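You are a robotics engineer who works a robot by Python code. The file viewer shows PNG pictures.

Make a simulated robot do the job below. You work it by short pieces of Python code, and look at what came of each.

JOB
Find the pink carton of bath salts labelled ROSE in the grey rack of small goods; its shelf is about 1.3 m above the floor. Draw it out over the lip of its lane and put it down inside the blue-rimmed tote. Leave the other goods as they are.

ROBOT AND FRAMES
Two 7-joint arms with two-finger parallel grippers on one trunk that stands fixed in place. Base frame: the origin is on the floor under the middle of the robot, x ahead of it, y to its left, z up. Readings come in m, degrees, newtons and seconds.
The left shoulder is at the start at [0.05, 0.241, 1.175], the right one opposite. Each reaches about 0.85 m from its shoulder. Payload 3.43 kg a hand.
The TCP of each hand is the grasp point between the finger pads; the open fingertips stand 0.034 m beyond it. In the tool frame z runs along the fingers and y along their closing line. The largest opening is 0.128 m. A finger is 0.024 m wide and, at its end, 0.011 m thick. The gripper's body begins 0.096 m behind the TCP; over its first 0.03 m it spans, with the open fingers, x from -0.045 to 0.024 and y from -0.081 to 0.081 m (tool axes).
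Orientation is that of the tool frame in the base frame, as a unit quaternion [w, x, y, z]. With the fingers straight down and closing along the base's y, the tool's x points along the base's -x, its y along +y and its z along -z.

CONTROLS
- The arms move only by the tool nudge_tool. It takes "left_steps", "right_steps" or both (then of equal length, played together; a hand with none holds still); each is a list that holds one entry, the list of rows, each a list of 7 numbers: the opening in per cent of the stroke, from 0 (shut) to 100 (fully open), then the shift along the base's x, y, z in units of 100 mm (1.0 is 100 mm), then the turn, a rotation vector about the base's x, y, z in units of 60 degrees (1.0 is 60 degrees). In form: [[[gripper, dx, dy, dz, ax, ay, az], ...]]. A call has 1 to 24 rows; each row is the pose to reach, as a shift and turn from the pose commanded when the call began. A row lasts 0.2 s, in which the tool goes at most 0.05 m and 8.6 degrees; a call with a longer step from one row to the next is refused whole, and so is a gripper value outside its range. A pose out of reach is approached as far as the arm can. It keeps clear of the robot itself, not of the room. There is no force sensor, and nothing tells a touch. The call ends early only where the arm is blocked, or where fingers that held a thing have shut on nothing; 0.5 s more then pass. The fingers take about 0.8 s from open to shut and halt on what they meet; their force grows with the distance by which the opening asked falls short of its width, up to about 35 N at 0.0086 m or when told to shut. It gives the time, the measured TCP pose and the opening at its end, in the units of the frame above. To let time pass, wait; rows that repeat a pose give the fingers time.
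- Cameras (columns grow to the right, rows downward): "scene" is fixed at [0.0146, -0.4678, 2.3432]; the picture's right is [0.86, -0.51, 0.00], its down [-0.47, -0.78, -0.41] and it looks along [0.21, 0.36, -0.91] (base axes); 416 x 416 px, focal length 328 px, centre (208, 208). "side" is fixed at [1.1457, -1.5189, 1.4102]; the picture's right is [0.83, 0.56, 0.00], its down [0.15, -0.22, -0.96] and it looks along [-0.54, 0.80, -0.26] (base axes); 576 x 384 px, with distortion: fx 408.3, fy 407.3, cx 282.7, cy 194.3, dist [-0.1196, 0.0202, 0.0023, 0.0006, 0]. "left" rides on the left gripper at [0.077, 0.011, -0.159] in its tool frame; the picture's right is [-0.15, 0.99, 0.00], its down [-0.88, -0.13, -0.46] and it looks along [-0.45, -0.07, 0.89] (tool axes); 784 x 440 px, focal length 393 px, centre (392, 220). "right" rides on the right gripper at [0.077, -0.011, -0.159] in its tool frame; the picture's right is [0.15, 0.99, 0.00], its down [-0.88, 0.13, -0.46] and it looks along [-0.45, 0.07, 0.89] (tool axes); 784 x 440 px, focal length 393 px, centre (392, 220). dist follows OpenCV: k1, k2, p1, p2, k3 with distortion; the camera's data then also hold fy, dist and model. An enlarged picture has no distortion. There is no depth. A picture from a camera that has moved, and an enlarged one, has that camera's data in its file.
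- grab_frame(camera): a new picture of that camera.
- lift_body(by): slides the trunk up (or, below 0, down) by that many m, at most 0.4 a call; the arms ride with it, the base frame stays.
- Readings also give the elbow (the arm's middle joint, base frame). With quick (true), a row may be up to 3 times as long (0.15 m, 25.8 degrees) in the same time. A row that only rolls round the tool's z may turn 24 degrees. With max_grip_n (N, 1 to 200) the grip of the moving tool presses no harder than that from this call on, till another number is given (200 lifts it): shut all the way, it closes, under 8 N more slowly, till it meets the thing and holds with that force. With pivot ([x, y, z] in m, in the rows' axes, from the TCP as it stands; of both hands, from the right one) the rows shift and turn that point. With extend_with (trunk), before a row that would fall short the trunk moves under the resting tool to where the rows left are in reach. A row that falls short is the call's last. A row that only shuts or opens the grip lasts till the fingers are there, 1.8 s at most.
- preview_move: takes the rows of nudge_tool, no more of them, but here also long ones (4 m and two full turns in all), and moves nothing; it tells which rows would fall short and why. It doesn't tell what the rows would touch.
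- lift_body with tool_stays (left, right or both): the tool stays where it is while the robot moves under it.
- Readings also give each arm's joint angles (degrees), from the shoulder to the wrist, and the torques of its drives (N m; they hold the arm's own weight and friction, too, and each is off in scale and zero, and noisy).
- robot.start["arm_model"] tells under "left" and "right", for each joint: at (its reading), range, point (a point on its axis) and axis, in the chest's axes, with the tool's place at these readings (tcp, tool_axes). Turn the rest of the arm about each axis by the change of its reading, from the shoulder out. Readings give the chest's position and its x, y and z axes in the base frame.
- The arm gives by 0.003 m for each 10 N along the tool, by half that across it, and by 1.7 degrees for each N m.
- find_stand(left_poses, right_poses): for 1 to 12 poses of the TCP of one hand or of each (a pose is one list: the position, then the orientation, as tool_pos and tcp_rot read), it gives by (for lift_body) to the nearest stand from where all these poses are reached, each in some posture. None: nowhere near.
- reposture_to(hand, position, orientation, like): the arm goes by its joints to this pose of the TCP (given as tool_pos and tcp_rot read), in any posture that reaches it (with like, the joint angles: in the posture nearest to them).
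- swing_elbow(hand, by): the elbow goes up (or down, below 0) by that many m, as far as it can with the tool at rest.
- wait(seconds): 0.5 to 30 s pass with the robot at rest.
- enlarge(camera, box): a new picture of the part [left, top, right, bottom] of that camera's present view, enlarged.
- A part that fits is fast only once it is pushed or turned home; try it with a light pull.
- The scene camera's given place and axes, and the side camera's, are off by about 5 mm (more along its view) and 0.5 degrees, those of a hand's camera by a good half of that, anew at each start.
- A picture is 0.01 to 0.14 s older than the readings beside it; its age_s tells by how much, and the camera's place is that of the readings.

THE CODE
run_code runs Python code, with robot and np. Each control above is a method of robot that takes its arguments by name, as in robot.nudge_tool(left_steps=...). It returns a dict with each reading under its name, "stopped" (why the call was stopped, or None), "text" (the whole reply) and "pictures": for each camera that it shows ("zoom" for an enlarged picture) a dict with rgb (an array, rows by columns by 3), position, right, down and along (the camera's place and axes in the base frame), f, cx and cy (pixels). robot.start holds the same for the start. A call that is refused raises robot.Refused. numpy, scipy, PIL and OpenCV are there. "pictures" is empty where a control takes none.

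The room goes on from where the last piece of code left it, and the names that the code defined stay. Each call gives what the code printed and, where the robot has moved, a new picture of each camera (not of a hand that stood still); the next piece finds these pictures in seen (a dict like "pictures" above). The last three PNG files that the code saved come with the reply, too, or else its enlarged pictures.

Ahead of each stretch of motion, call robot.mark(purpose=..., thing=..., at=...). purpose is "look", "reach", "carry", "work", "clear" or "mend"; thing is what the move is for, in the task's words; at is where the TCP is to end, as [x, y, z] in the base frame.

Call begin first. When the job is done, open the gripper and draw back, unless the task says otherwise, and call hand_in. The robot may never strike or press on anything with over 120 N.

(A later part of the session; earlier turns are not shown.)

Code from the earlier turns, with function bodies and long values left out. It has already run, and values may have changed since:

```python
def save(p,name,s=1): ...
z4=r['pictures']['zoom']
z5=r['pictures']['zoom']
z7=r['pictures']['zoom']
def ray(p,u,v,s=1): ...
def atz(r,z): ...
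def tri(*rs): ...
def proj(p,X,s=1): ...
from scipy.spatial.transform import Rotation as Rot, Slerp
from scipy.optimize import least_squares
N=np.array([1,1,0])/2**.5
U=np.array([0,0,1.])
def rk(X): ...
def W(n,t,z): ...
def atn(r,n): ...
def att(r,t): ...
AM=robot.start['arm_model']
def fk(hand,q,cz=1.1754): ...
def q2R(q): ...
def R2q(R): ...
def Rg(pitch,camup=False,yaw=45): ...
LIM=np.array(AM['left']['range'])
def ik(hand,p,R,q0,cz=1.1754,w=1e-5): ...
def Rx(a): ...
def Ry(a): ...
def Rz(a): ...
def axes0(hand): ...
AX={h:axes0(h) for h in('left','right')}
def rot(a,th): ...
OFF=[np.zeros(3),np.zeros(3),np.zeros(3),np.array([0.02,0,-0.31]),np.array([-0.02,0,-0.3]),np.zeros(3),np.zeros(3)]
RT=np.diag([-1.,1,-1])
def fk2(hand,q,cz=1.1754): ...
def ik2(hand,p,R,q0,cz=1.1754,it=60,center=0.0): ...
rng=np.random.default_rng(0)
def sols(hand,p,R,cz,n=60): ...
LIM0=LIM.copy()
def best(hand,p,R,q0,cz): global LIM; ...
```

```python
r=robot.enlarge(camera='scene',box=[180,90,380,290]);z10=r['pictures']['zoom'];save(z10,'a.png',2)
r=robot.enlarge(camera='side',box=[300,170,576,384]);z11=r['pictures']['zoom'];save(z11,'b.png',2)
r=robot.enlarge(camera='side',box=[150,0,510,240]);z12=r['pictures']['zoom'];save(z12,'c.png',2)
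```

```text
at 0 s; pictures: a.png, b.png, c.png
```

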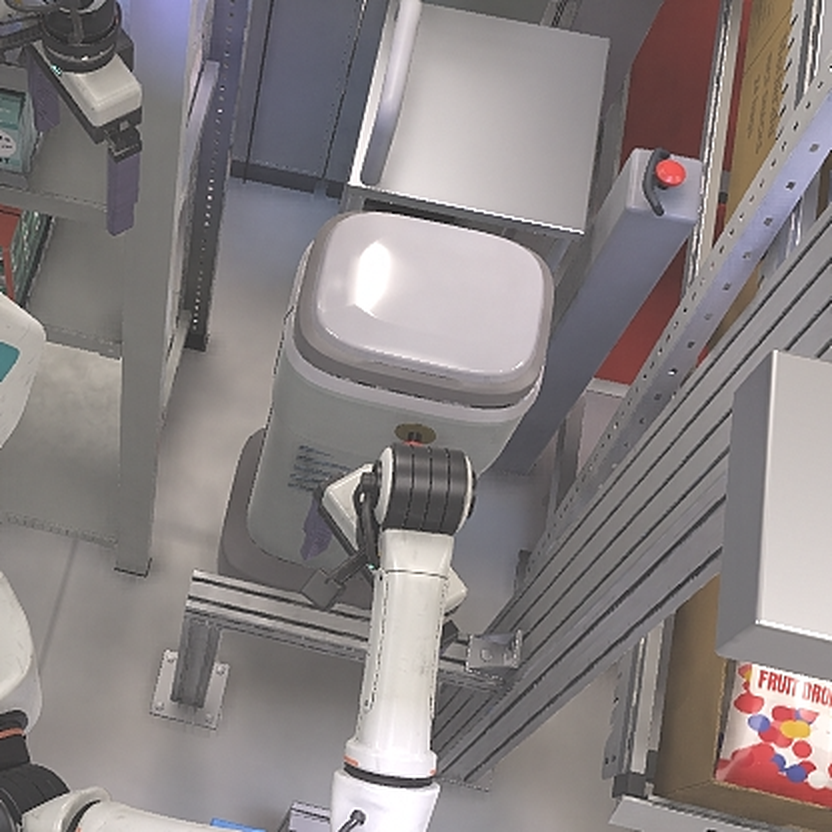

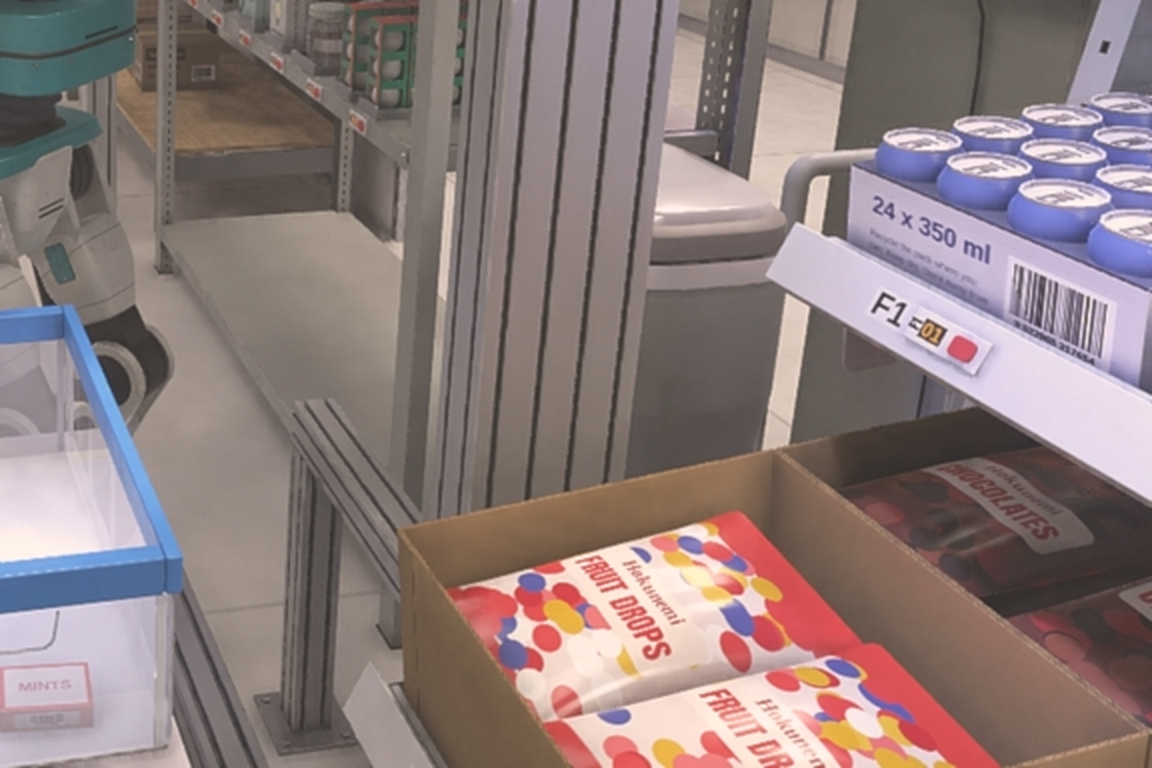

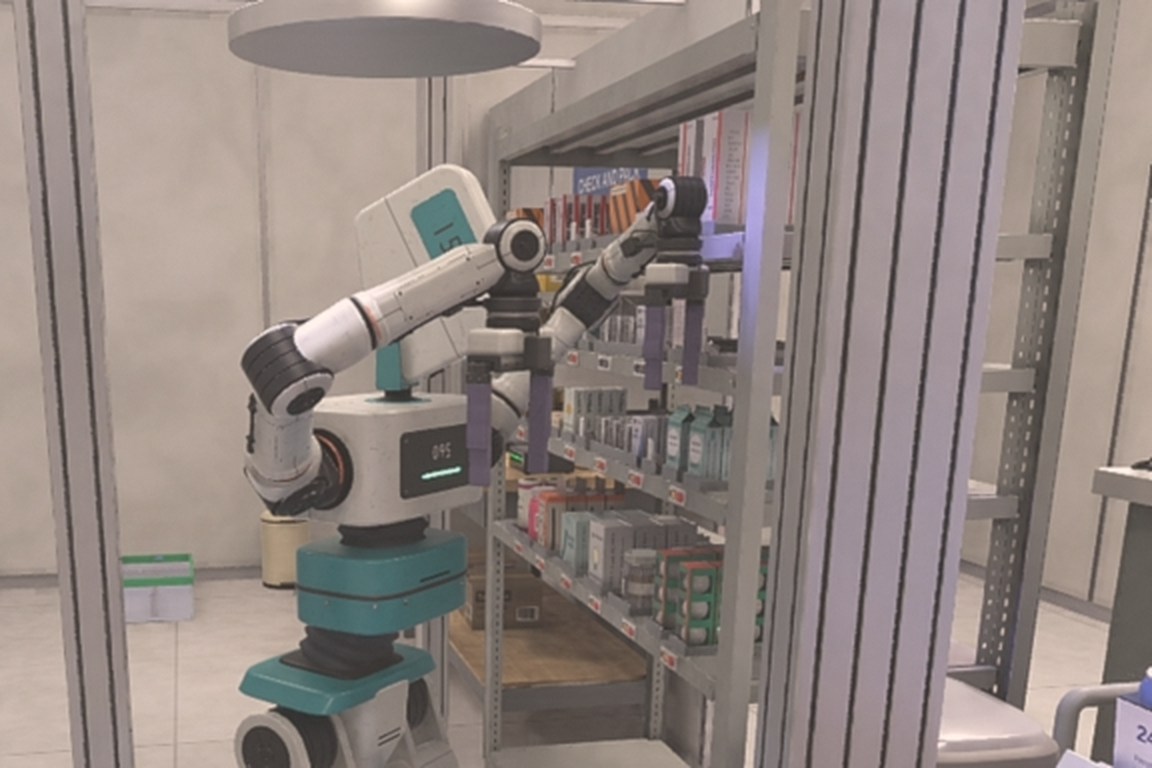

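```python
S0=robot.start['pictures']
print('post foot',rk(atz(ray(z10,118,571,2),0)),rk(atz(ray(z10,149,574,2),0)),rk(atz(ray(S0['left'],401,78),0)),rk(atz(ray(S0['left'],411,66),0)),rk(atz(ray(S0['right'],526,106),0)),rk(atz(ray(S0['right'],540,95),0)))
for uv in [(431,318),(497,310),(415,190),(452,190)]:
    o,d=ray(S0['left'],*uv);print('post edge',uv,rk(atn((o,d),0.553)))
print('rail end',tri(ray(z10,190,585,2),ray(z11,315,402,2)))
print('column foot',atz(ray(z10,440,775,2),0),atz(ray(S0['right'],358,146),0))
print('bin button',tri(ray(S0['left'],298,257),ray(S0['right'],481,274)))
print('labels C',rk(tri(ray(z4,452,616,2),ray(z5,544,481,2))[0]))
print('mint label in left cam',[rk(atz(ray(S0['left'],740,50),z)) for z in (1.07,1.28)])
print('pusher L',rk(atz(ray(z4,40,377,2),1.354)),rk(atz(ray(z4,102,390,2),1.354)))
print('eye drops',rk(atz(ray(z7,775,425,2),1.385)))
r=robot.enlarge(camera='scene',box=[170,60,240,150]);save(r['pictures']['zoom'],'a.png',2)
r=robot.grab_frame(camera='left');save(r['pictures']['left'],'b.png',1.5)
```

```text
post foot [0.5564 0.1217 0.    ] [0.5647 0.1783 0.    ] [0.5497 0.1867 0.    ] [0.5538 0.134  0.    ] [0.5469 0.2008 0.    ] [0.5424 0.145  0.    ]
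post edge (431, 318) [0.553  0.1957 1.2469]
post edge (497, 310) [0.553  0.1401 1.2909]
post edge (415, 190) [0.553  0.1946 1.0044]
post edge (452, 190) [0.553  0.1422 1.1045]
rail end (array([0.4579, 0.0715, 0.4875]), [0.003981953302569212, 0.00398195330256917])
column foot [ 0.7638 -0.3     0.    ] [ 0.7558 -0.3157  0.    ]
bin button (array([ 0.7496, -0.0143,  0.754 ]), [0.0035388357984562717, 0.003538835798456348])
labels C [ 0.5532 -0.095   1.293 ]
mint label in left cam [array([ 0.6912, -0.1205,  1.07  ]), array([ 0.5457, -0.0297,  1.28  ])]
pusher L [ 0.5726 -0.2364  1.354 ] [ 0.5722 -0.2141  1.354 ]
eye drops [ 0.5852 -0.282   1.385 ]
at 0 s; pictures: a.png, b.png
```

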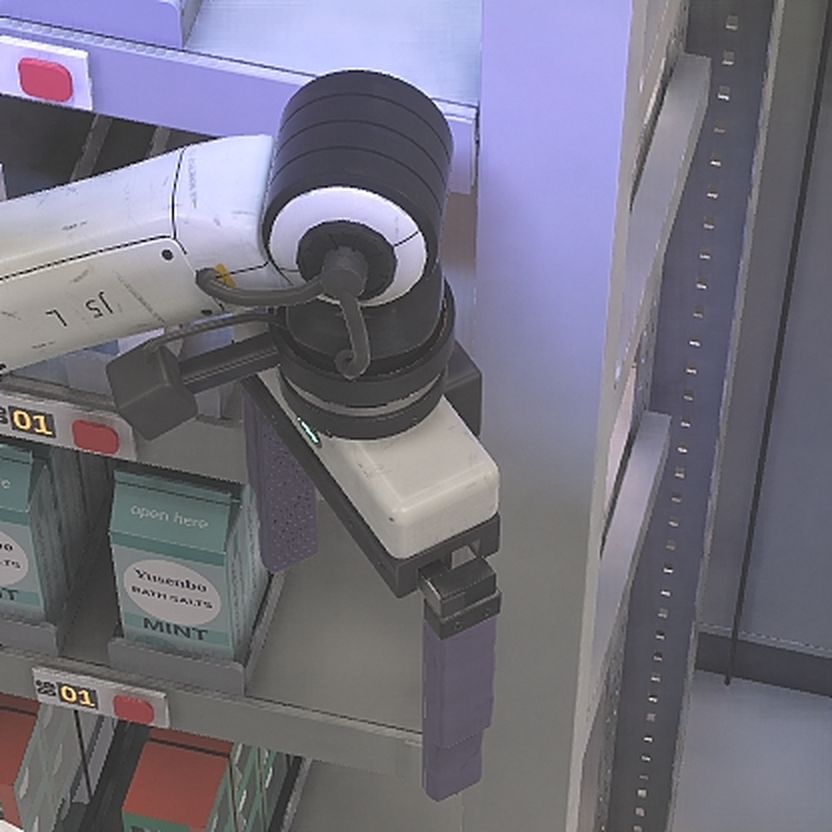

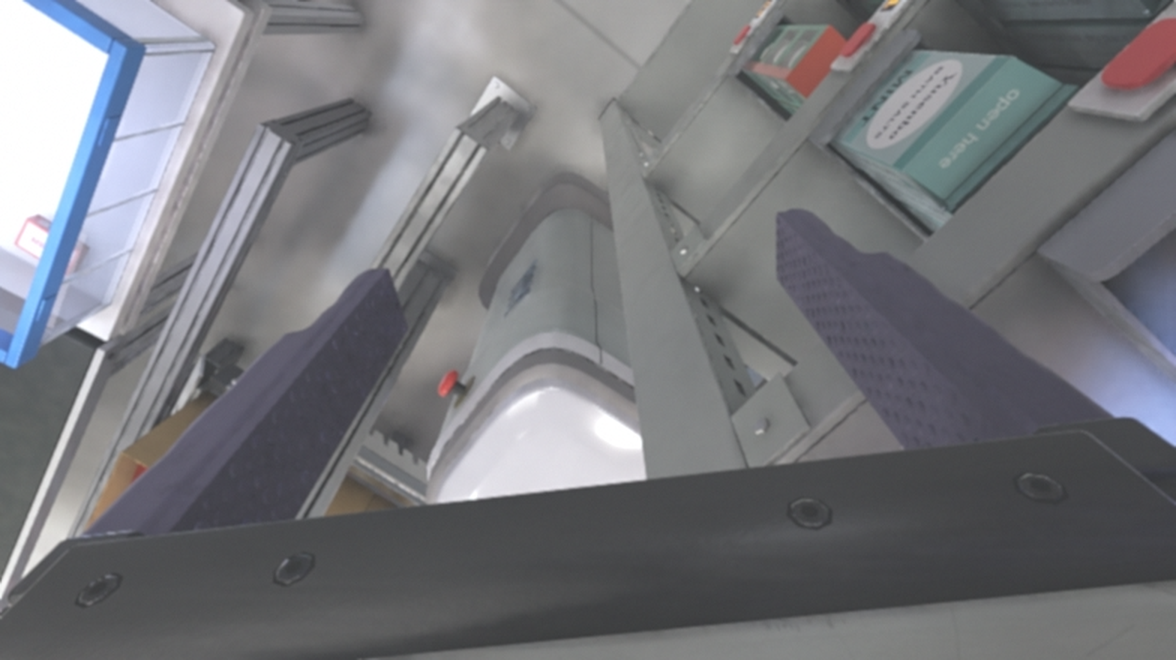

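```python
def rows_from(p0,R0,poses,grips):
    out=[]
    for (p,R),g in zip(poses,grips):
        out.append([float(g)]+[float(v) for v in (np.array(p)-p0)*10]+[float(v) for v in np.degrees(Rot.from_matrix(R@R0.T).as_rotvec())/60])
    return out
def steps(p0,R0,poses):
    a=[(p0,R0)]+list(poses)
    return max(np.linalg.norm(a[i+1][0]-a[i][0]) for i in range(len(poses))),max(np.degrees(Rot.from_matrix(a[i+1][1]@a[i][1].T).magnitude()) for i in range(len(poses)))
def handpts(p,R,op=0.128):
    L=[]
    for sy in(-1,1):
        for x in(-0.012,0.012): L+=[[x,sy*(op/2+0.011),0.034],[x,sy*(op/2+0.017),0.0]]
        for x in(-0.045,0.024): L+=[[x,sy*0.081,-0.096],[x,sy*0.081,-0.16]]
        L+=[[0.10,sy*0.03,-0.15]]
    return np.array(L)@R.T+p
def bez(P,s):
    P=[np.array(x,float) for x in P]
    while len(P)>1:P=[(1-s)*P[i]+s*P[i+1] for i in range(len(P)-1)]
    return P[0]
def sl(R0,R1,s): return Rot.from_rotvec(Rot.from_matrix(R1@R0.T).as_rotvec()*s).as_matrix()@R0
pL0=np.array(robot.start['left_tool_pos']);RL0=q2R(robot.start['left_tcp_rot'])
def path1(p0,R0,n=16):
    p1=W(0.50,-0.114,1.372);R1=Rg(0)
    c=(p0+p1)/2-0.05*N
    return [(bez([p0,c,p1],s),sl(R0,R1,s)) for s in np.arange(1,n+1)/n]
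for dz in (-0.22,-0.27,-0.31):
    p0=pL0+U*dz;ps=path1(p0,RL0);gs=np.linspace(100,66,len(ps)+1)[1:]
    print(dz,steps(p0,RL0,ps))
    ex=[(W(n,-0.114,z),Rg(0)) for n,z in((0.54,1.372),(0.58,1.372),(0.58,1.401),(0.535,1.401))]
    print(robot.preview_move(left_steps=[rows_from(p0,RL0,ps+ex,list(gs)+[66]*4)])['text'])
    q=np.array(robot.start['left_joint angles'])
    for (p,R),g in zip(ps,gs):
        q,e,P=ik2('left',p,R,q,1.1754+dz)
        if dz==-0.31: print(np.round(q),round(e,4),'elbow n',round(P[3]@N,3),'hand n',round((handpts(p,R,g*0.00128)@N).max(),3))
```

```text
-0.22 (np.float64(0.024081416228232053), np.float64(6.157496671263902))
left hand would fall short: row 5, 6, 7, 8, 9, 10, 11, 12, 13, 14, 15, 16, 17, 18, 19, 20 (row 5: joint 1, 6 at its end (1 is at the shoulder); short by 0.009 m and 2.0 degrees; another posture of the arm reaches the last pose; with extend_with the robot looks for a place from which the rows are in reach)
-0.27 (np.float64(0.02641674270339459), np.float64(6.157496671263902))
left hand would fall short: row 5, 6, 7, 8, 9, 10, 11, 12, 13, 14, 15, 16, 17, 18, 19, 20 (row 5: joint 1, 6 at its end (1 is at the shoulder); short by 0.022 m and 5.0 degrees; another posture of the arm reaches the last pose; with extend_with the robot looks for a place from which the rows are in reach)
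-0.31 (np.float64(0.02839455132692465), np.float64(6.157496671263902))
left hand would fall short: row 4, 5, 6, 7, 8, 9, 10, 11, 12, 13, 14, 15, 16, 17, 18, 19, 20 (row 4: joint 1, 6 at its end (1 is at the shoulder); short by 0.006 m and 1.0 degrees; another posture of the arm reaches the last pose; with extend_with the robot looks for a place from which the rows are in reach)
[ 157.   33. -118.   74.  -46.  115. -141.] 0.0001 elbow n 0.394 hand n 0.532
[ 162.   33. -118.   75.  -48.  115. -139.] 0.0 elbow n 0.38 hand n 0.519
[ 167.   33. -119.   76.  -51.  115. -139.] 0.0 elbow n 0.366 hand n 0.511
[ 170.   33. -119.   77.  -54.  115. -138.] 0.0034 elbow n 0.355 hand n 0.509
[ 170.   35. -114.   79.  -61.  115. -135.] 0.0185 elbow n 0.359 hand n 0.508
[ 170.   36. -110.   79.  -67.  115. -134.] 0.0322 elbow n 0.361 hand n 0.508
[ 170.   37. -107.   80.  -74.  115. -134.] 0.0438 elbow n 0.363 hand n 0.508
[ 170.   38. -104.   80.  -81.  115. -135.] 0.0527 elbow n 0.364 hand n 0.508
[ 170.   39. -101.   79.  -88.  115. -137.] 0.0583 elbow n 0.365 hand n 0.51
[ 170.   39.  -98.   78.  -95.  115. -140.] 0.0601 elbow n 0.365 hand n 0.511
[ 170.   39.  -95.   77. -103.  115. -142.] 0.0577 elbow n 0.365 hand n 0.513
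[ 170.   39.  -92.   76. -110.  115. -145.] 0.0511 elbow n 0.364 hand n 0.516
[ 170.   39.  -89.   75. -118.  115. -148.] 0.0403 elbow n 0.363 hand n 0.52
[ 170.   39.  -87.   74. -124.  115. -150.] 0.0256 elbow n 0.362 hand n 0.524
[ 170.   39.  -84.   74. -131.  115. -152.] 0.0074 elbow n 0.361 hand n 0.529
[ 170.   39.  -84.   74. -136.  112. -152.] 0.0 elbow n 0.363 hand n 0.534
at 0 s; pictures: scene, side
```

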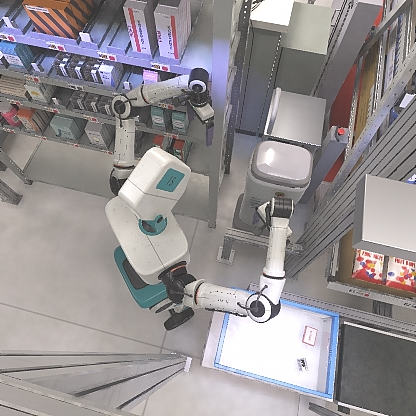

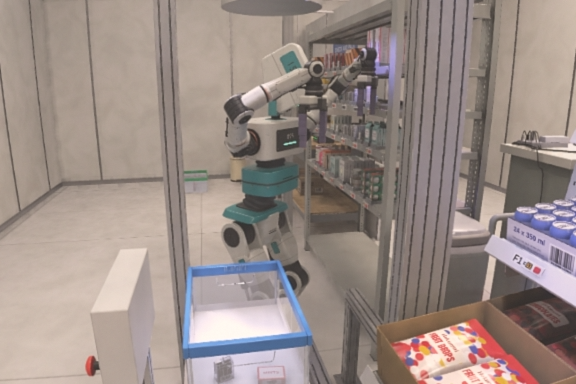

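```python
from math import comb
def plan(hand,q0,p1,R1,cz,n=18,nmax=0.52,op=lambda s:0.128,qg=None,marg=6,extra=None):
    q0=np.array(q0,float);K=4
    S=np.arange(1,n+1)/n
    B=np.array([[comb(K,k)*s**k*(1-s)**(K-k) for k in range(K+1)] for s in S])
    q1,e,_=ik2(hand,p1,R1,qg if qg is not None else q0,cz)
    x0=np.array([q0+(q1-q0)*k/K for k in range(1,K+1)]).ravel()
    pp0,RR0,_,_=fk2(hand,q0,cz)
    def f(x):
        C=np.vstack([q0,x.reshape(K,7)]);Q=B@C;r=[np.diff(C,axis=0).ravel()*0.002,np.diff(C,2,axis=0).ravel()*0.002]
        pl=pp0
        for s,q in zip(S,Q):
            p,R,P,_=fk2(hand,q,cz)
            m=marg*min(1,s*4)
            r+=[np.maximum(0,q-LIM[:,1]+m)*0.05,np.maximum(0,LIM[:,0]+m-q)*0.05,(p-pl)*3];pl=p
            r+=[np.maximum(0,handpts(p,R,op(s))@N-nmax)*20]
            if extra: r+=[extra(s,p,R,P)]
        r+=[(p-p1)*1000,Rot.from_matrix(R@R1.T).as_rotvec()*300]
        return np.concatenate(r)
    x=least_squares(f,x0,max_nfev=40).x
    Q=B@np.vstack([q0,x.reshape(K,7)])
    ps=[fk2(hand,q,cz)[:2] for q in Q];ps[-1]=(p1,R1)
    return Q,ps
dz=-0.30
Q,ps=plan('left',robot.start['left_joint angles'],W(0.495,-0.114,1.372),Rg(-4),1.1754+dz,op=lambda s:0.128-0.043*s,qg=[165,40,-80,75,-140,110,-155],nmax=0.525,marg=4)
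gs=np.linspace(100,66,len(ps)+1)[1:]
for q,(p,R),g in zip(Q,ps,gs):
    P=fk2('left',q,1.1754+dz)[2];print(np.round(q),rk(p),'z',np.round(R[:,2],2),'el n',round(P[3]@N,3),'hand n',round((handpts(p,R,g*0.00128)@N).max(),3),np.round(P[5],2))
p0=pL0+U*dz;print(steps(p0,RL0,ps))
ex=[(W(n,-0.114,z),Rg(0)) for n,z in((0.54,1.372),(0.58,1.372),(0.58,1.401),(0.535,1.401),(0.515,1.401))]
print(robot.preview_move(left_steps=[rows_from(p0,RL0,ps+ex,list(gs)+[66]*5)])['text'])
```

```text
[ 155.   34. -112.   76.  -50.  114. -143.] [0.4494 0.1098 1.0385] z [ 0.15  0.04 -0.99] el n 0.402 hand n 0.526 [0.36 0.23 1.27]
[ 158.   36. -108.   81.  -56.  113. -143.] [0.4454 0.1031 1.0608] z [ 0.29  0.08 -0.95] el n 0.397 hand n 0.517 [0.32 0.22 1.29]
[ 160.   38. -104.   84.  -61.  112. -143.] [0.4438 0.096  1.083 ] z [ 0.43  0.11 -0.9 ] el n 0.394 hand n 0.517 [0.28 0.22 1.29]
[ 162.   40. -100.   88.  -67.  112. -143.] [0.444  0.0885 1.1053] z [ 0.55  0.14 -0.82] el n 0.392 hand n 0.518 [0.25 0.22 1.3 ]
[ 163.   42.  -97.   90.  -72.  111. -144.] [0.4454 0.0804 1.128 ] z [ 0.66  0.16 -0.74] el n 0.392 hand n 0.519 [0.22 0.22 1.3 ]
[ 164.   43.  -94.   93.  -78.  110. -144.] [0.4475 0.0716 1.1509] z [ 0.75  0.18 -0.64] el n 0.392 hand n 0.52 [0.19 0.22 1.3 ]
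[ 165.   44.  -91.   95.  -84.  110. -144.] [0.4499 0.0619 1.174 ] z [ 0.82  0.21 -0.54] el n 0.392 hand n 0.52 [0.17 0.23 1.3 ]
[ 166.   46.  -89.   96.  -89.  109. -145.] [0.4524 0.0512 1.1971] z [ 0.87  0.23 -0.44] el n 0.393 hand n 0.52 [0.15 0.23 1.3 ]
[ 166.   46.  -86.   97.  -95.  109. -145.] [0.455  0.0395 1.2199] z [ 0.9   0.26 -0.34] el n 0.393 hand n 0.52 [0.14 0.23 1.3 ]
[ 166.   47.  -85.   98. -100.  109. -146.] [0.4575 0.0268 1.2422] z [ 0.92  0.29 -0.24] el n 0.394 hand n 0.519 [0.12 0.24 1.3 ]
[ 166.   47.  -83.   98. -105.  109. -147.] [0.46   0.0133 1.2639] z [ 0.93  0.33 -0.16] el n 0.394 hand n 0.518 [0.12 0.24 1.3 ]
[ 166.   47.  -82.   98. -111.  109. -147.] [ 0.4628 -0.0012  1.2846] z [ 0.93  0.37 -0.08] el n 0.394 hand n 0.518 [0.11 0.24 1.3 ]
[ 166.   47.  -81.   97. -116.  109. -148.] [ 0.4658 -0.0167  1.3042] z [ 0.91  0.42 -0.02] el n 0.393 hand n 0.519 [0.1  0.24 1.31]
[ 166.   47.  -80.   95. -121.  109. -149.] [ 0.4696 -0.0331  1.3223] z [0.88 0.47 0.04] el n 0.392 hand n 0.52 [0.1  0.25 1.31]
[ 166.   46.  -79.   93. -126.  110. -149.] [ 0.4741 -0.0508  1.3386] z [0.85 0.52 0.07] el n 0.39 hand n 0.521 [0.1  0.25 1.32]
[ 166.   45.  -79.   90. -130.  111. -150.] [ 0.4798 -0.0699  1.3528] z [0.81 0.58 0.09] el n 0.388 hand n 0.523 [0.1  0.25 1.33]
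[ 166.   44.  -79.   87. -135.  112. -151.] [ 0.4868 -0.0908  1.3641] z [0.76 0.64 0.09] el n 0.385 hand n 0.526 [0.1  0.26 1.34]
[ 167.   43.  -80.   83. -140.  113. -151.] [ 0.495 -0.114  1.372] z [0.71 0.71 0.07] el n 0.381 hand n 0.53 [0.1  0.26 1.36]
(np.float64(0.02582715614012825), np.float64(9.59794714379433))
every row is in reach
at 0 s; pictures: scene, side
```

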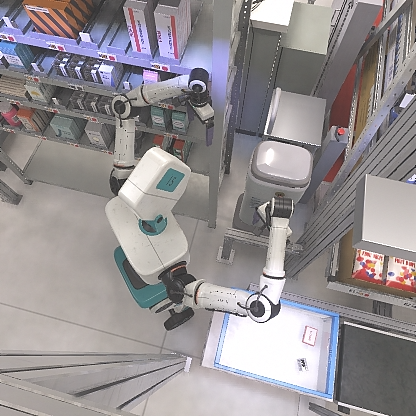

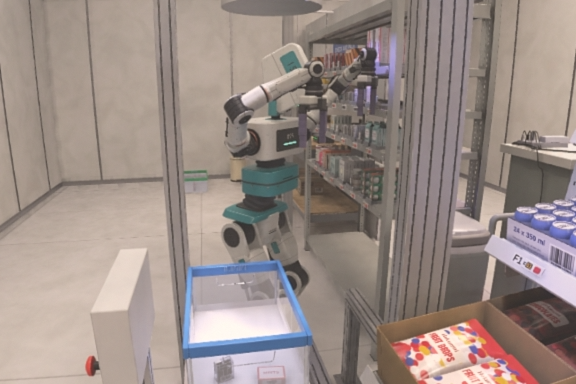

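```python
def st(r):
    global last
    last=r
    for k in ('stopped','clock','left_tool_pos','left_tcp_rot','left_opening','left_joint angles','left_joint torques','left_elbow','right_tool_pos','right_tcp_rot','right_opening','right_joint angles','right_joint torques','right_elbow','chest position'):
        print(k,r.get(k))
    print('left rack coords',rk(r['left_tool_pos']),'elbow n',round(np.array(r['left_elbow'])@N,3))
def cur(h): return np.array(last[h+'_tool_pos']),q2R(last[h+'_tcp_rot'])
Q,ps=plan('left',robot.start['left_joint angles'],W(0.495,-0.114,1.372),Rg(-4),1.1754-0.30,n=22,op=lambda s:0.128-0.043*s,qg=[165,40,-80,75,-140,110,-155],nmax=0.525,marg=4)
gs=np.linspace(100,66,len(ps)+1)[1:]
robot.mark(purpose='reach',thing='pink carton of bath salts labelled ROSE',at=[float(v) for v in W(0.495,-0.114,1.372)])
r=robot.lift_body(by=-0.30);st(r)
p0,R0=cur('left');print(steps(p0,R0,ps))
rows=rows_from(p0,R0,ps,gs)
pv=robot.preview_move(left_steps=[rows])['text'];print(pv)
if r['stopped'] is None and 'every row' in pv:
    r=robot.nudge_tool(left_steps=[rows]);st(r)
```

```text
stopped None
clock 4.3
left_tool_pos [0.4068, 0.2403, 1.0139]
left_tcp_rot [-0.001, 0.0, 1.0, 0.0]
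left_opening 0.1279
left_joint angles [151.8, 32.1, -117.1, 71.7, -44.5, 115.2, -142.6]
left_joint torques [9.22, -1.32, 4.7, -5.26, 0.08, -0.11, 0.2]
left_elbow [0.1889, 0.3916, 1.1099]
right_tool_pos [0.4056, -0.2402, 0.934]
right_tcp_rot [0.0, 0.0, 1.0, 0.0]
right_opening 0.1283
right_joint angles [131.8, 43.8, -93.1, 89.4, -58.2, 115.1, -127.9]
right_joint torques [12.15, -3.04, 3.44, -3.41, 0.05, 0.03, 0.07]
right_elbow [0.2278, -0.4434, 1.0291]
chest position [0.0005, 0.0008, 0.8752]
left rack coords [0.4576 0.1177 1.0139] elbow n 0.41
(np.float64(0.02363410981147452), np.float64(8.218817269072368))
every row is in reach
stopped None
clock 9.1
left_tool_pos [0.2688, 0.4314, 1.3704]
left_tcp_rot [0.676, -0.26, 0.629, 0.282]
left_opening 0.0859
left_joint angles [169.6, 43.4, -83.5, 83.0, -137.0, 111.7, -150.0]
left_joint torques [2.66, -2.77, 1.69, -4.85, -0.3, -1.18, 0.01]
left_elbow [0.0912, 0.4424, 1.1098]
right_tool_pos [0.407, -0.2416, 0.9341]
right_tcp_rot [0.0, 0.0, 1.0, 0.0]
right_opening 0.1283
right_joint angles [131.8, 43.8, -93.1, 89.4, -58.2, 115.2, -127.9]
right_joint torques [13.07, -4.37, 3.53, -3.66, 0.1, 0.09, 0.02]
right_elbow [0.2278, -0.4434, 1.0291]
chest position [-0.0008, 0.0004, 0.8744]
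left rack coords [ 0.4951 -0.115   1.3704] elbow n 0.377
at 9 s; pictures: scene, right, left, side
```

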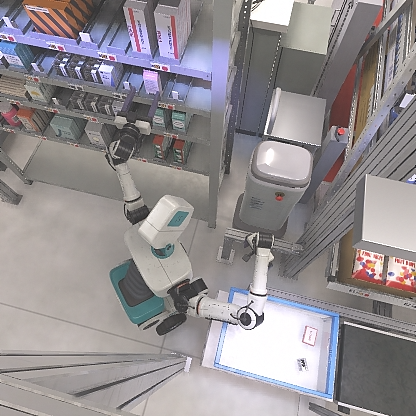

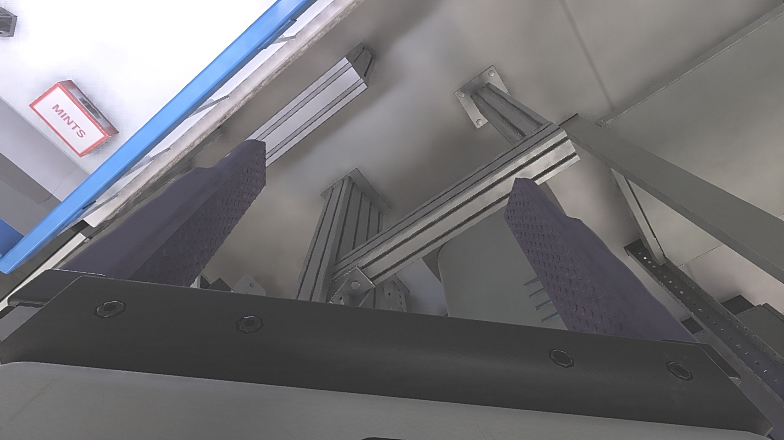

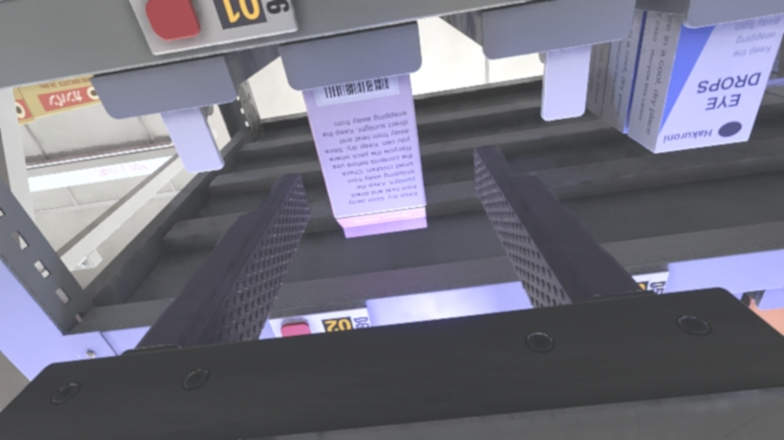

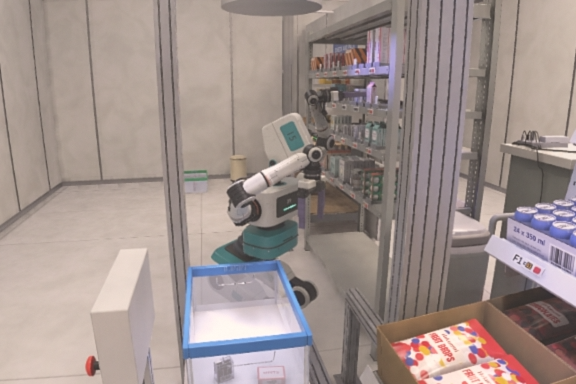

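```python
L1=seen['left'];R1p=seen['right']
r=robot.enlarge(camera='scene',box=[115,50,185,120]);y1=r['pictures']['zoom'];save(y1,'a.png',2.5)
r=robot.enlarge(camera='side',box=[320,62,410,122]);y2=r['pictures']['zoom'];save(y2,'b.png',2.5)
r=robot.enlarge(camera='left',box=[130,0,650,320]);y3=r['pictures']['zoom'];save(y3,'c.png',2)
```

```text
at 9 s; pictures: a.png, b.png, c.png
```

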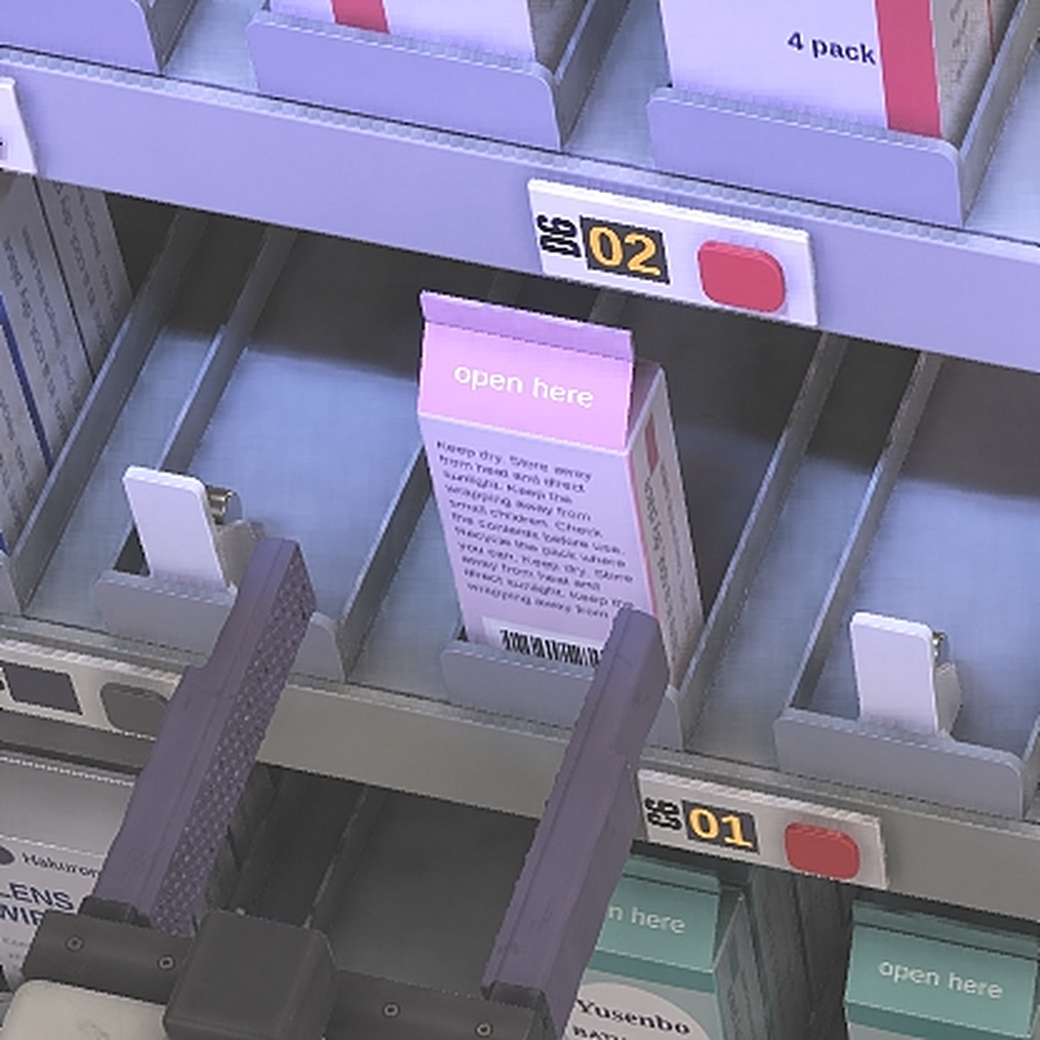

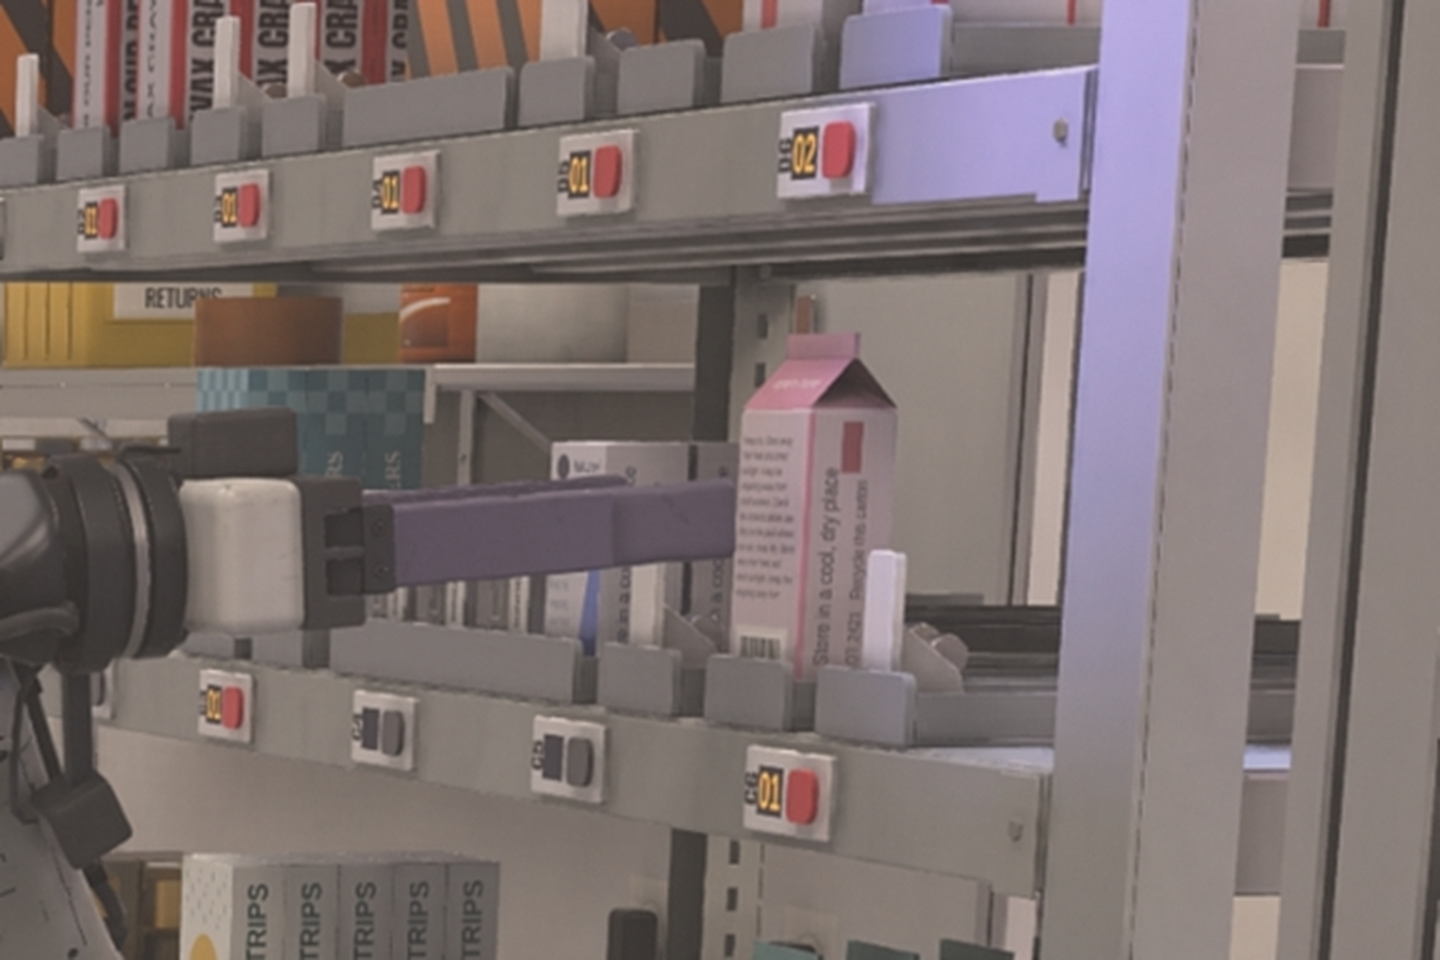

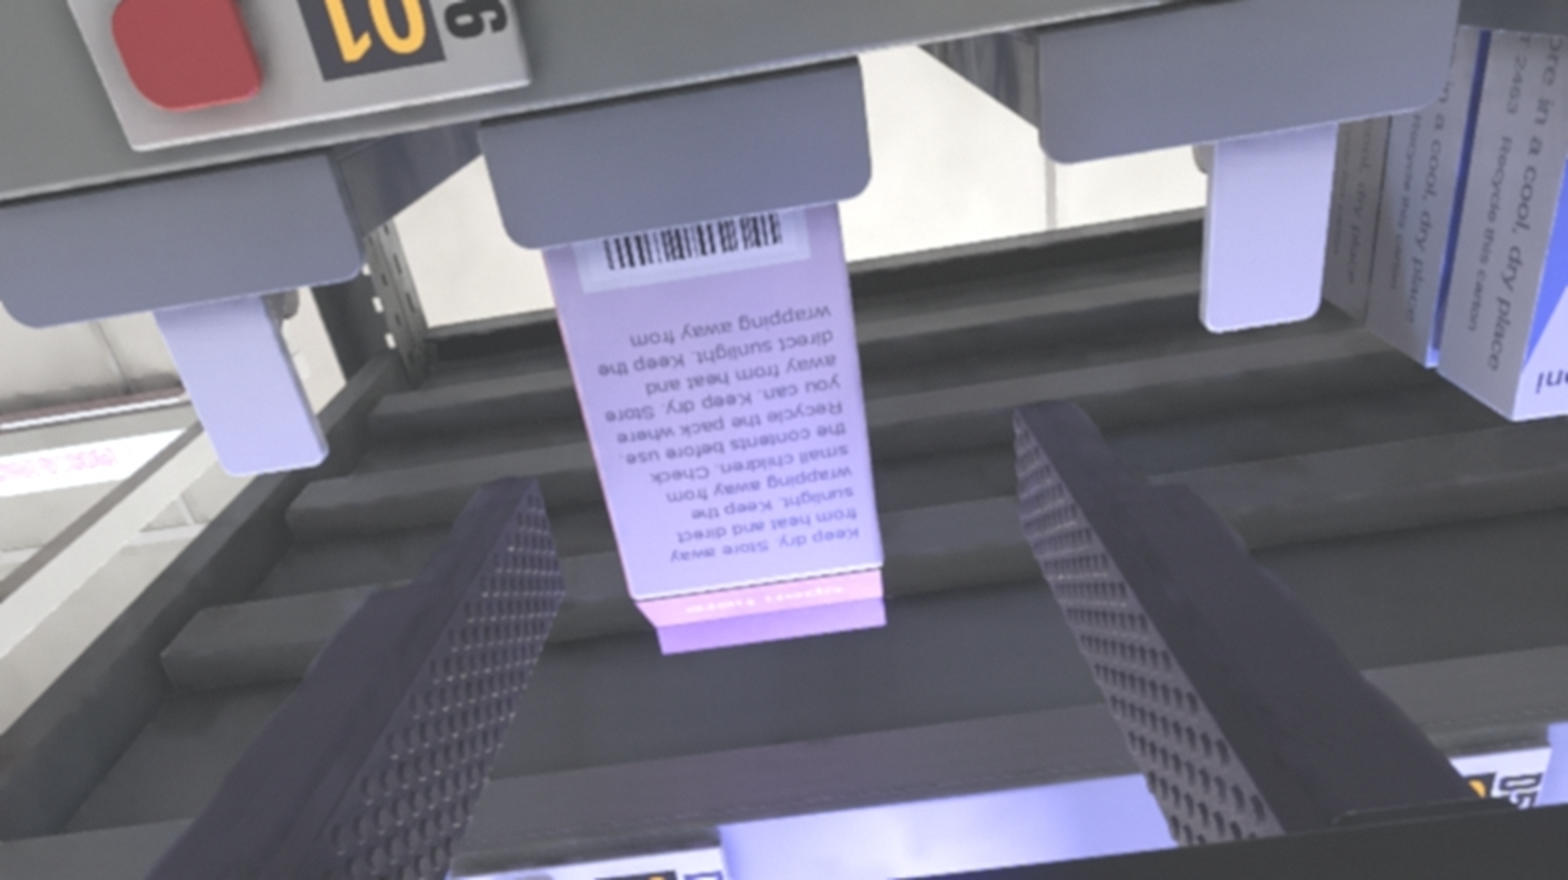

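```python
pts={'FL':((419,412),(745,409),(881,567)),'FR':((627,451),(812,407),(636,601)),'ridgeL':((421,291),(790,334),(886,624)),'ridgeR':((631,330),(858,333),(662,655)),
'lipBL':((443,698),(706,721),(858,58)),'lipBR':((683,749),(785,731),(480,127)),'label TL':((638,771),(748,747),(528,84)),'label TR':((880,820),(830,757),(134,151)),
'pusherR TL':((850,617),(870,551),(328,463)),'pusherR TR':((930,631),(897,553),(226,477)),'pusherL TL':((123,470),None,(1318,320)),'pusherL TR':((202,485),None,(1202,334)),
'BR':((663,366),(896,406),None),'fingerR top in':((620,606),None,(566,590)),'fingerL top in':((298,543),None,(1021,520)),'D label BL':((541,272),(780,198),(720,850))}
for k,(a,b,c) in pts.items():
    s=k
    if b and c: x,e=tri(ray(y1,*a,2.5),ray(y2,*b,2.5),ray(y3,*c,2));s+=' all %s %s'%(rk(x),np.round(e,4))
    if c: x,e=tri(ray(y1,*a,2.5),*[ray(y3,*c,2)]*8);s+=' sc+hand %s %.4f'%(rk(x),e[0])
    if b and c: x,e=tri(ray(y2,*b,2.5),*[ray(y3,*c,2)]*8);s+=' side+hand %s %.4f'%(rk(x),e[0])
    if b: x,e=tri(ray(y1,*a,2.5),ray(y2,*b,2.5));s+=' sc+side %s'%rk(x)
    print(s)
p,R=cur('left')
for sy in(-1,1): print('finger top in',rk(p+R@np.array([-0.012,sy*0.043,0.034])),proj(y3,p+R@np.array([-0.012,sy*0.043,0.034]),2),proj(y3,p+R@np.array([0.012,sy*0.043,0.034]),2),proj(y1,p+R@np.array([-0.012,sy*0.043,0.034]),2.5),proj(y2,p+R@np.array([-0.012,sy*0.054,0.034]),2.5),proj(y2,p+R@np.array([0.012,sy*0.054,0.034]),2.5))
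for n in (0.558,0.562): print('lip top',rk(atn(ray(y3,690,224,2),n)),'lip bot',rk(atn(ray(y3,670,90,2),n)))
```

```text
FL all [ 0.5599 -0.136   1.4041] [0.0049 0.0059 0.004 ] sc+hand [ 0.5612 -0.1336  1.4081] 0.0043 side+hand [ 0.5542 -0.1328  1.4031] 0.0056 sc+side [ 0.5644 -0.1424  1.4003]
FR all [ 0.5594 -0.0791  1.4046] [0.0054 0.0053 0.0041] sc+hand [ 0.56   -0.0759  1.4078] 0.0060 side+hand [ 0.5547 -0.0764  1.4038] 0.0051 sc+side [ 0.5642 -0.0856  1.4011]
ridgeL all [ 0.5746 -0.136   1.429 ] [0.0055 0.0066 0.0042] sc+hand [ 0.5763 -0.1335  1.4337] 0.0042 side+hand [ 0.5681 -0.1327  1.4273] 0.0059 sc+side [ 0.5797 -0.1428  1.425 ]
ridgeR all [ 0.574  -0.0791  1.4291] [0.0064 0.0066 0.0047] sc+hand [ 0.5751 -0.0754  1.4335] 0.0064 side+hand [ 0.5681 -0.0762  1.4277] 0.0062 sc+side [ 0.5799 -0.0866  1.425 ]
lipBL all [ 0.5574 -0.1454  1.3008] [0.0068 0.0056 0.0056] sc+hand [ 0.5599 -0.141   1.3022] 0.0096 side+hand [ 0.5516 -0.1394  1.3005] 0.0042 sc+side [ 0.5614 -0.154   1.2974]
lipBR all [ 0.5555 -0.0756  1.3014] [0.0067 0.0052 0.005 ] sc+hand [ 0.555  -0.0717  1.3028] 0.0091 side+hand [ 0.5518 -0.0715  1.3014] 0.0048 sc+side [ 0.5605 -0.0835  1.2977]
label TL all [ 0.5488 -0.0876  1.2957] [0.0071 0.0056 0.005 ] sc+hand [ 0.5496 -0.0834  1.297 ] 0.0093 side+hand [ 0.5443 -0.0834  1.2955] 0.0046 sc+side [ 0.5535 -0.0955  1.2924]
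label TR all [ 0.5472 -0.0177  1.2962] [0.0076 0.005  0.0052] sc+hand [ 0.5458 -0.0137  1.2969] 0.0104 side+hand [ 0.5437 -0.0136  1.2956] 0.0039 sc+side [ 0.5526 -0.0251  1.2932]
pusherR TL all [ 0.5583 -0.0231  1.3606] [0.0067 0.0053 0.0048] sc+hand [ 0.5577 -0.0191  1.3626] 0.0086 side+hand [ 0.5543 -0.0198  1.3602] 0.0051 sc+side [ 0.5638 -0.0303  1.3572]
pusherR TR all [ 0.558  -0.001   1.3605] [0.0073 0.0053 0.0051] sc+hand [0.5571 0.0032 1.3622] 0.0096 side+hand [0.5539 0.0024 1.3599] 0.0047 sc+side [ 0.5638 -0.0084  1.3573]
pusherL TL sc+hand [ 0.5637 -0.2294  1.3648] 0.0013
pusherL TR sc+hand [ 0.5643 -0.2059  1.3644] 0.0025
BR sc+side [ 0.5936 -0.0854  1.4017]
fingerR top in sc+hand [ 0.529  -0.0703  1.3854] 0.0070
fingerL top in sc+hand [ 0.5323 -0.1613  1.3853] 0.0041
D label BL all [ 0.5465 -0.0871  1.4709] [0.0057 0.0064 0.0049] sc+hand [ 0.5466 -0.0839  1.4763] 0.0051 side+hand [ 0.5408 -0.0845  1.4694] 0.0068 sc+side [ 0.5529 -0.0944  1.4667]
finger top in [ 0.5282 -0.072   1.3847] [577.3091 588.6879] [547.7275 476.0405] [637.5423 623.224 ] [742.8753 454.2065] [743.8225 530.7002]
finger top in [ 0.5281 -0.158   1.385 ] [1010.6069  531.3636] [1003.7937  412.3406] [321.096 560.729] [619.8202 449.1322] [621.1144 521.9201]
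lip top [ 0.558  -0.1046  1.3252] lip bot [ 0.558  -0.1056  1.3017]
lip top [ 0.562  -0.1042  1.326 ] lip bot [ 0.562  -0.1051  1.3021]
at 9 s; pictures: none, as the robot has not moved
```

```python
oS=np.array([20,17.5]);oD=np.array([7,-25])
for k,(a,b,c) in pts.items():
    rs=[ray(y1,*(a+oS),2.5)]
    if b: rs.append(ray(y2,*(b+oD),2.5))
    if c: rs+=[ray(y3,*c,2)]
    x,e=tri(*rs);print(k,rk(x),np.round(e,4))
print('lip top side',rk(att(ray(y2,*((708,655)+oD),2.5),-0.14)),'fascia D bottom',rk(att(ray(y2,*((760,210)+oD),2.5),-0.105)),rk(atn(ray(y3,900,803,2),0.553)),rk(atn(ray(y1,*((450,266)+oS),2.5),0.553)))
```

```text
FL [ 0.5591 -0.1327  1.4064] [0.0004 0.0003 0.0005]
FR [ 0.5588 -0.0757  1.407 ] [0.0004 0.0003 0.0003]
ridgeL [ 0.5739 -0.1327  1.4312] [0.0006 0.0008 0.0006]
ridgeR [ 0.5735 -0.0757  1.4314] [0.0011 0.0012 0.0009]
lipBL [ 0.5555 -0.1416  1.3034] [0.0019 0.0012 0.0027]
lipBR [ 0.5545 -0.0721  1.3037] [0.0014 0.0009 0.002 ]
label TL [ 0.5476 -0.0841  1.2981] [0.0017 0.001  0.0023]
label TR [ 0.5465 -0.014   1.2985] [0.0022 0.001  0.0028]
pusherR TL [ 0.5578 -0.0194  1.3629] [0.0014 0.0002 0.0015]
pusherR TR [0.5575 0.0028 1.3629] [0.002  0.0003 0.0021]
pusherL TL [ 0.5598 -0.2258  1.3629] [0.0015 0.0015]
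pusherL TR [ 0.5605 -0.2032  1.3626] [0.001 0.001]
BR [ 0.5881 -0.0757  1.4075] [0.0001 0.0001]
fingerR top in [ 0.5279 -0.0705  1.3848] [0.0008 0.0008]
fingerL top in [ 0.5293 -0.16    1.3834] [0.0003 0.0003]
D label BL [ 0.5461 -0.0837  1.4735] [0.0006 0.0018 0.0016]
lip top side [ 0.5539 -0.14    1.3263] fascia D bottom [ 0.5495 -0.105   1.469 ] [ 0.553  -0.1305  1.4733] [ 0.553  -0.1118  1.4631]
at 9 s; pictures: none, as the robot has not moved
```

```python
THING='pink carton of bath salts labelled ROSE'
pg=W(0.5735,-0.1042,1.355)
p0,R0=cur('left')
ps=[(bez([p0,W(0.525,-0.1042,1.355),W(0.55,-0.1042,1.355),pg],s),sl(R0,Rg(0),s)) for s in (0.2,0.42,0.64,0.85,1.0)]
ps.append(ps[-1])
rows=rows_from(p0,R0,ps,[66]*5+[0])
pv=robot.preview_move(left_steps=[rows+rows_from(p0,R0,[(pg+U*0.031,Rg(0)),(pg+U*0.031-N*0.055,Rg(0))],[0,0])])['text'];print(pv)
if 'every row' in pv:
    robot.mark(purpose='reach',thing=THING,at=[float(v) for v in pg])
    r=robot.nudge_tool(left_steps=[rows],max_grip_n=20);st(r)
    r=robot.enlarge(camera='scene',box=[115,50,185,120]);y4=r['pictures']['zoom'];save(y4,'a.png',2.5)
    r=robot.enlarge(camera='side',box=[320,62,410,122]);y5=r['pictures']['zoom'];save(y5,'b.png',2.5)
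```

```text
every row is in reach
stopped None
clock 12.2
left_tool_pos [0.3301, 0.4788, 1.3576]
left_tcp_rot [0.654, -0.271, 0.653, 0.27]
left_opening 0.0577
left_joint angles [163.8, 46.0, -85.4, 77.2, -137.9, 104.4, -150.2]
left_joint torques [4.46, -3.99, 1.72, -2.86, -0.39, -1.17, 0.05]
left_elbow [0.1108, 0.4515, 1.0952]
right_tool_pos [0.4069, -0.2414, 0.9342]
right_tcp_rot [0.0, 0.0, 1.0, 0.0]
right_opening 0.1283
right_joint angles [131.8, 43.8, -93.1, 89.4, -58.2, 115.2, -127.9]
right_joint torques [12.76, -3.67, 3.45, -3.6, 0.09, 0.1, 0.04]
right_elbow [0.2278, -0.4434, 1.0291]
chest position [-0.0009, 0.0005, 0.8744]
left rack coords [ 0.572  -0.1051  1.3576] elbow n 0.398
at 12 s; pictures: scene, left, side, a.png, b.png
```

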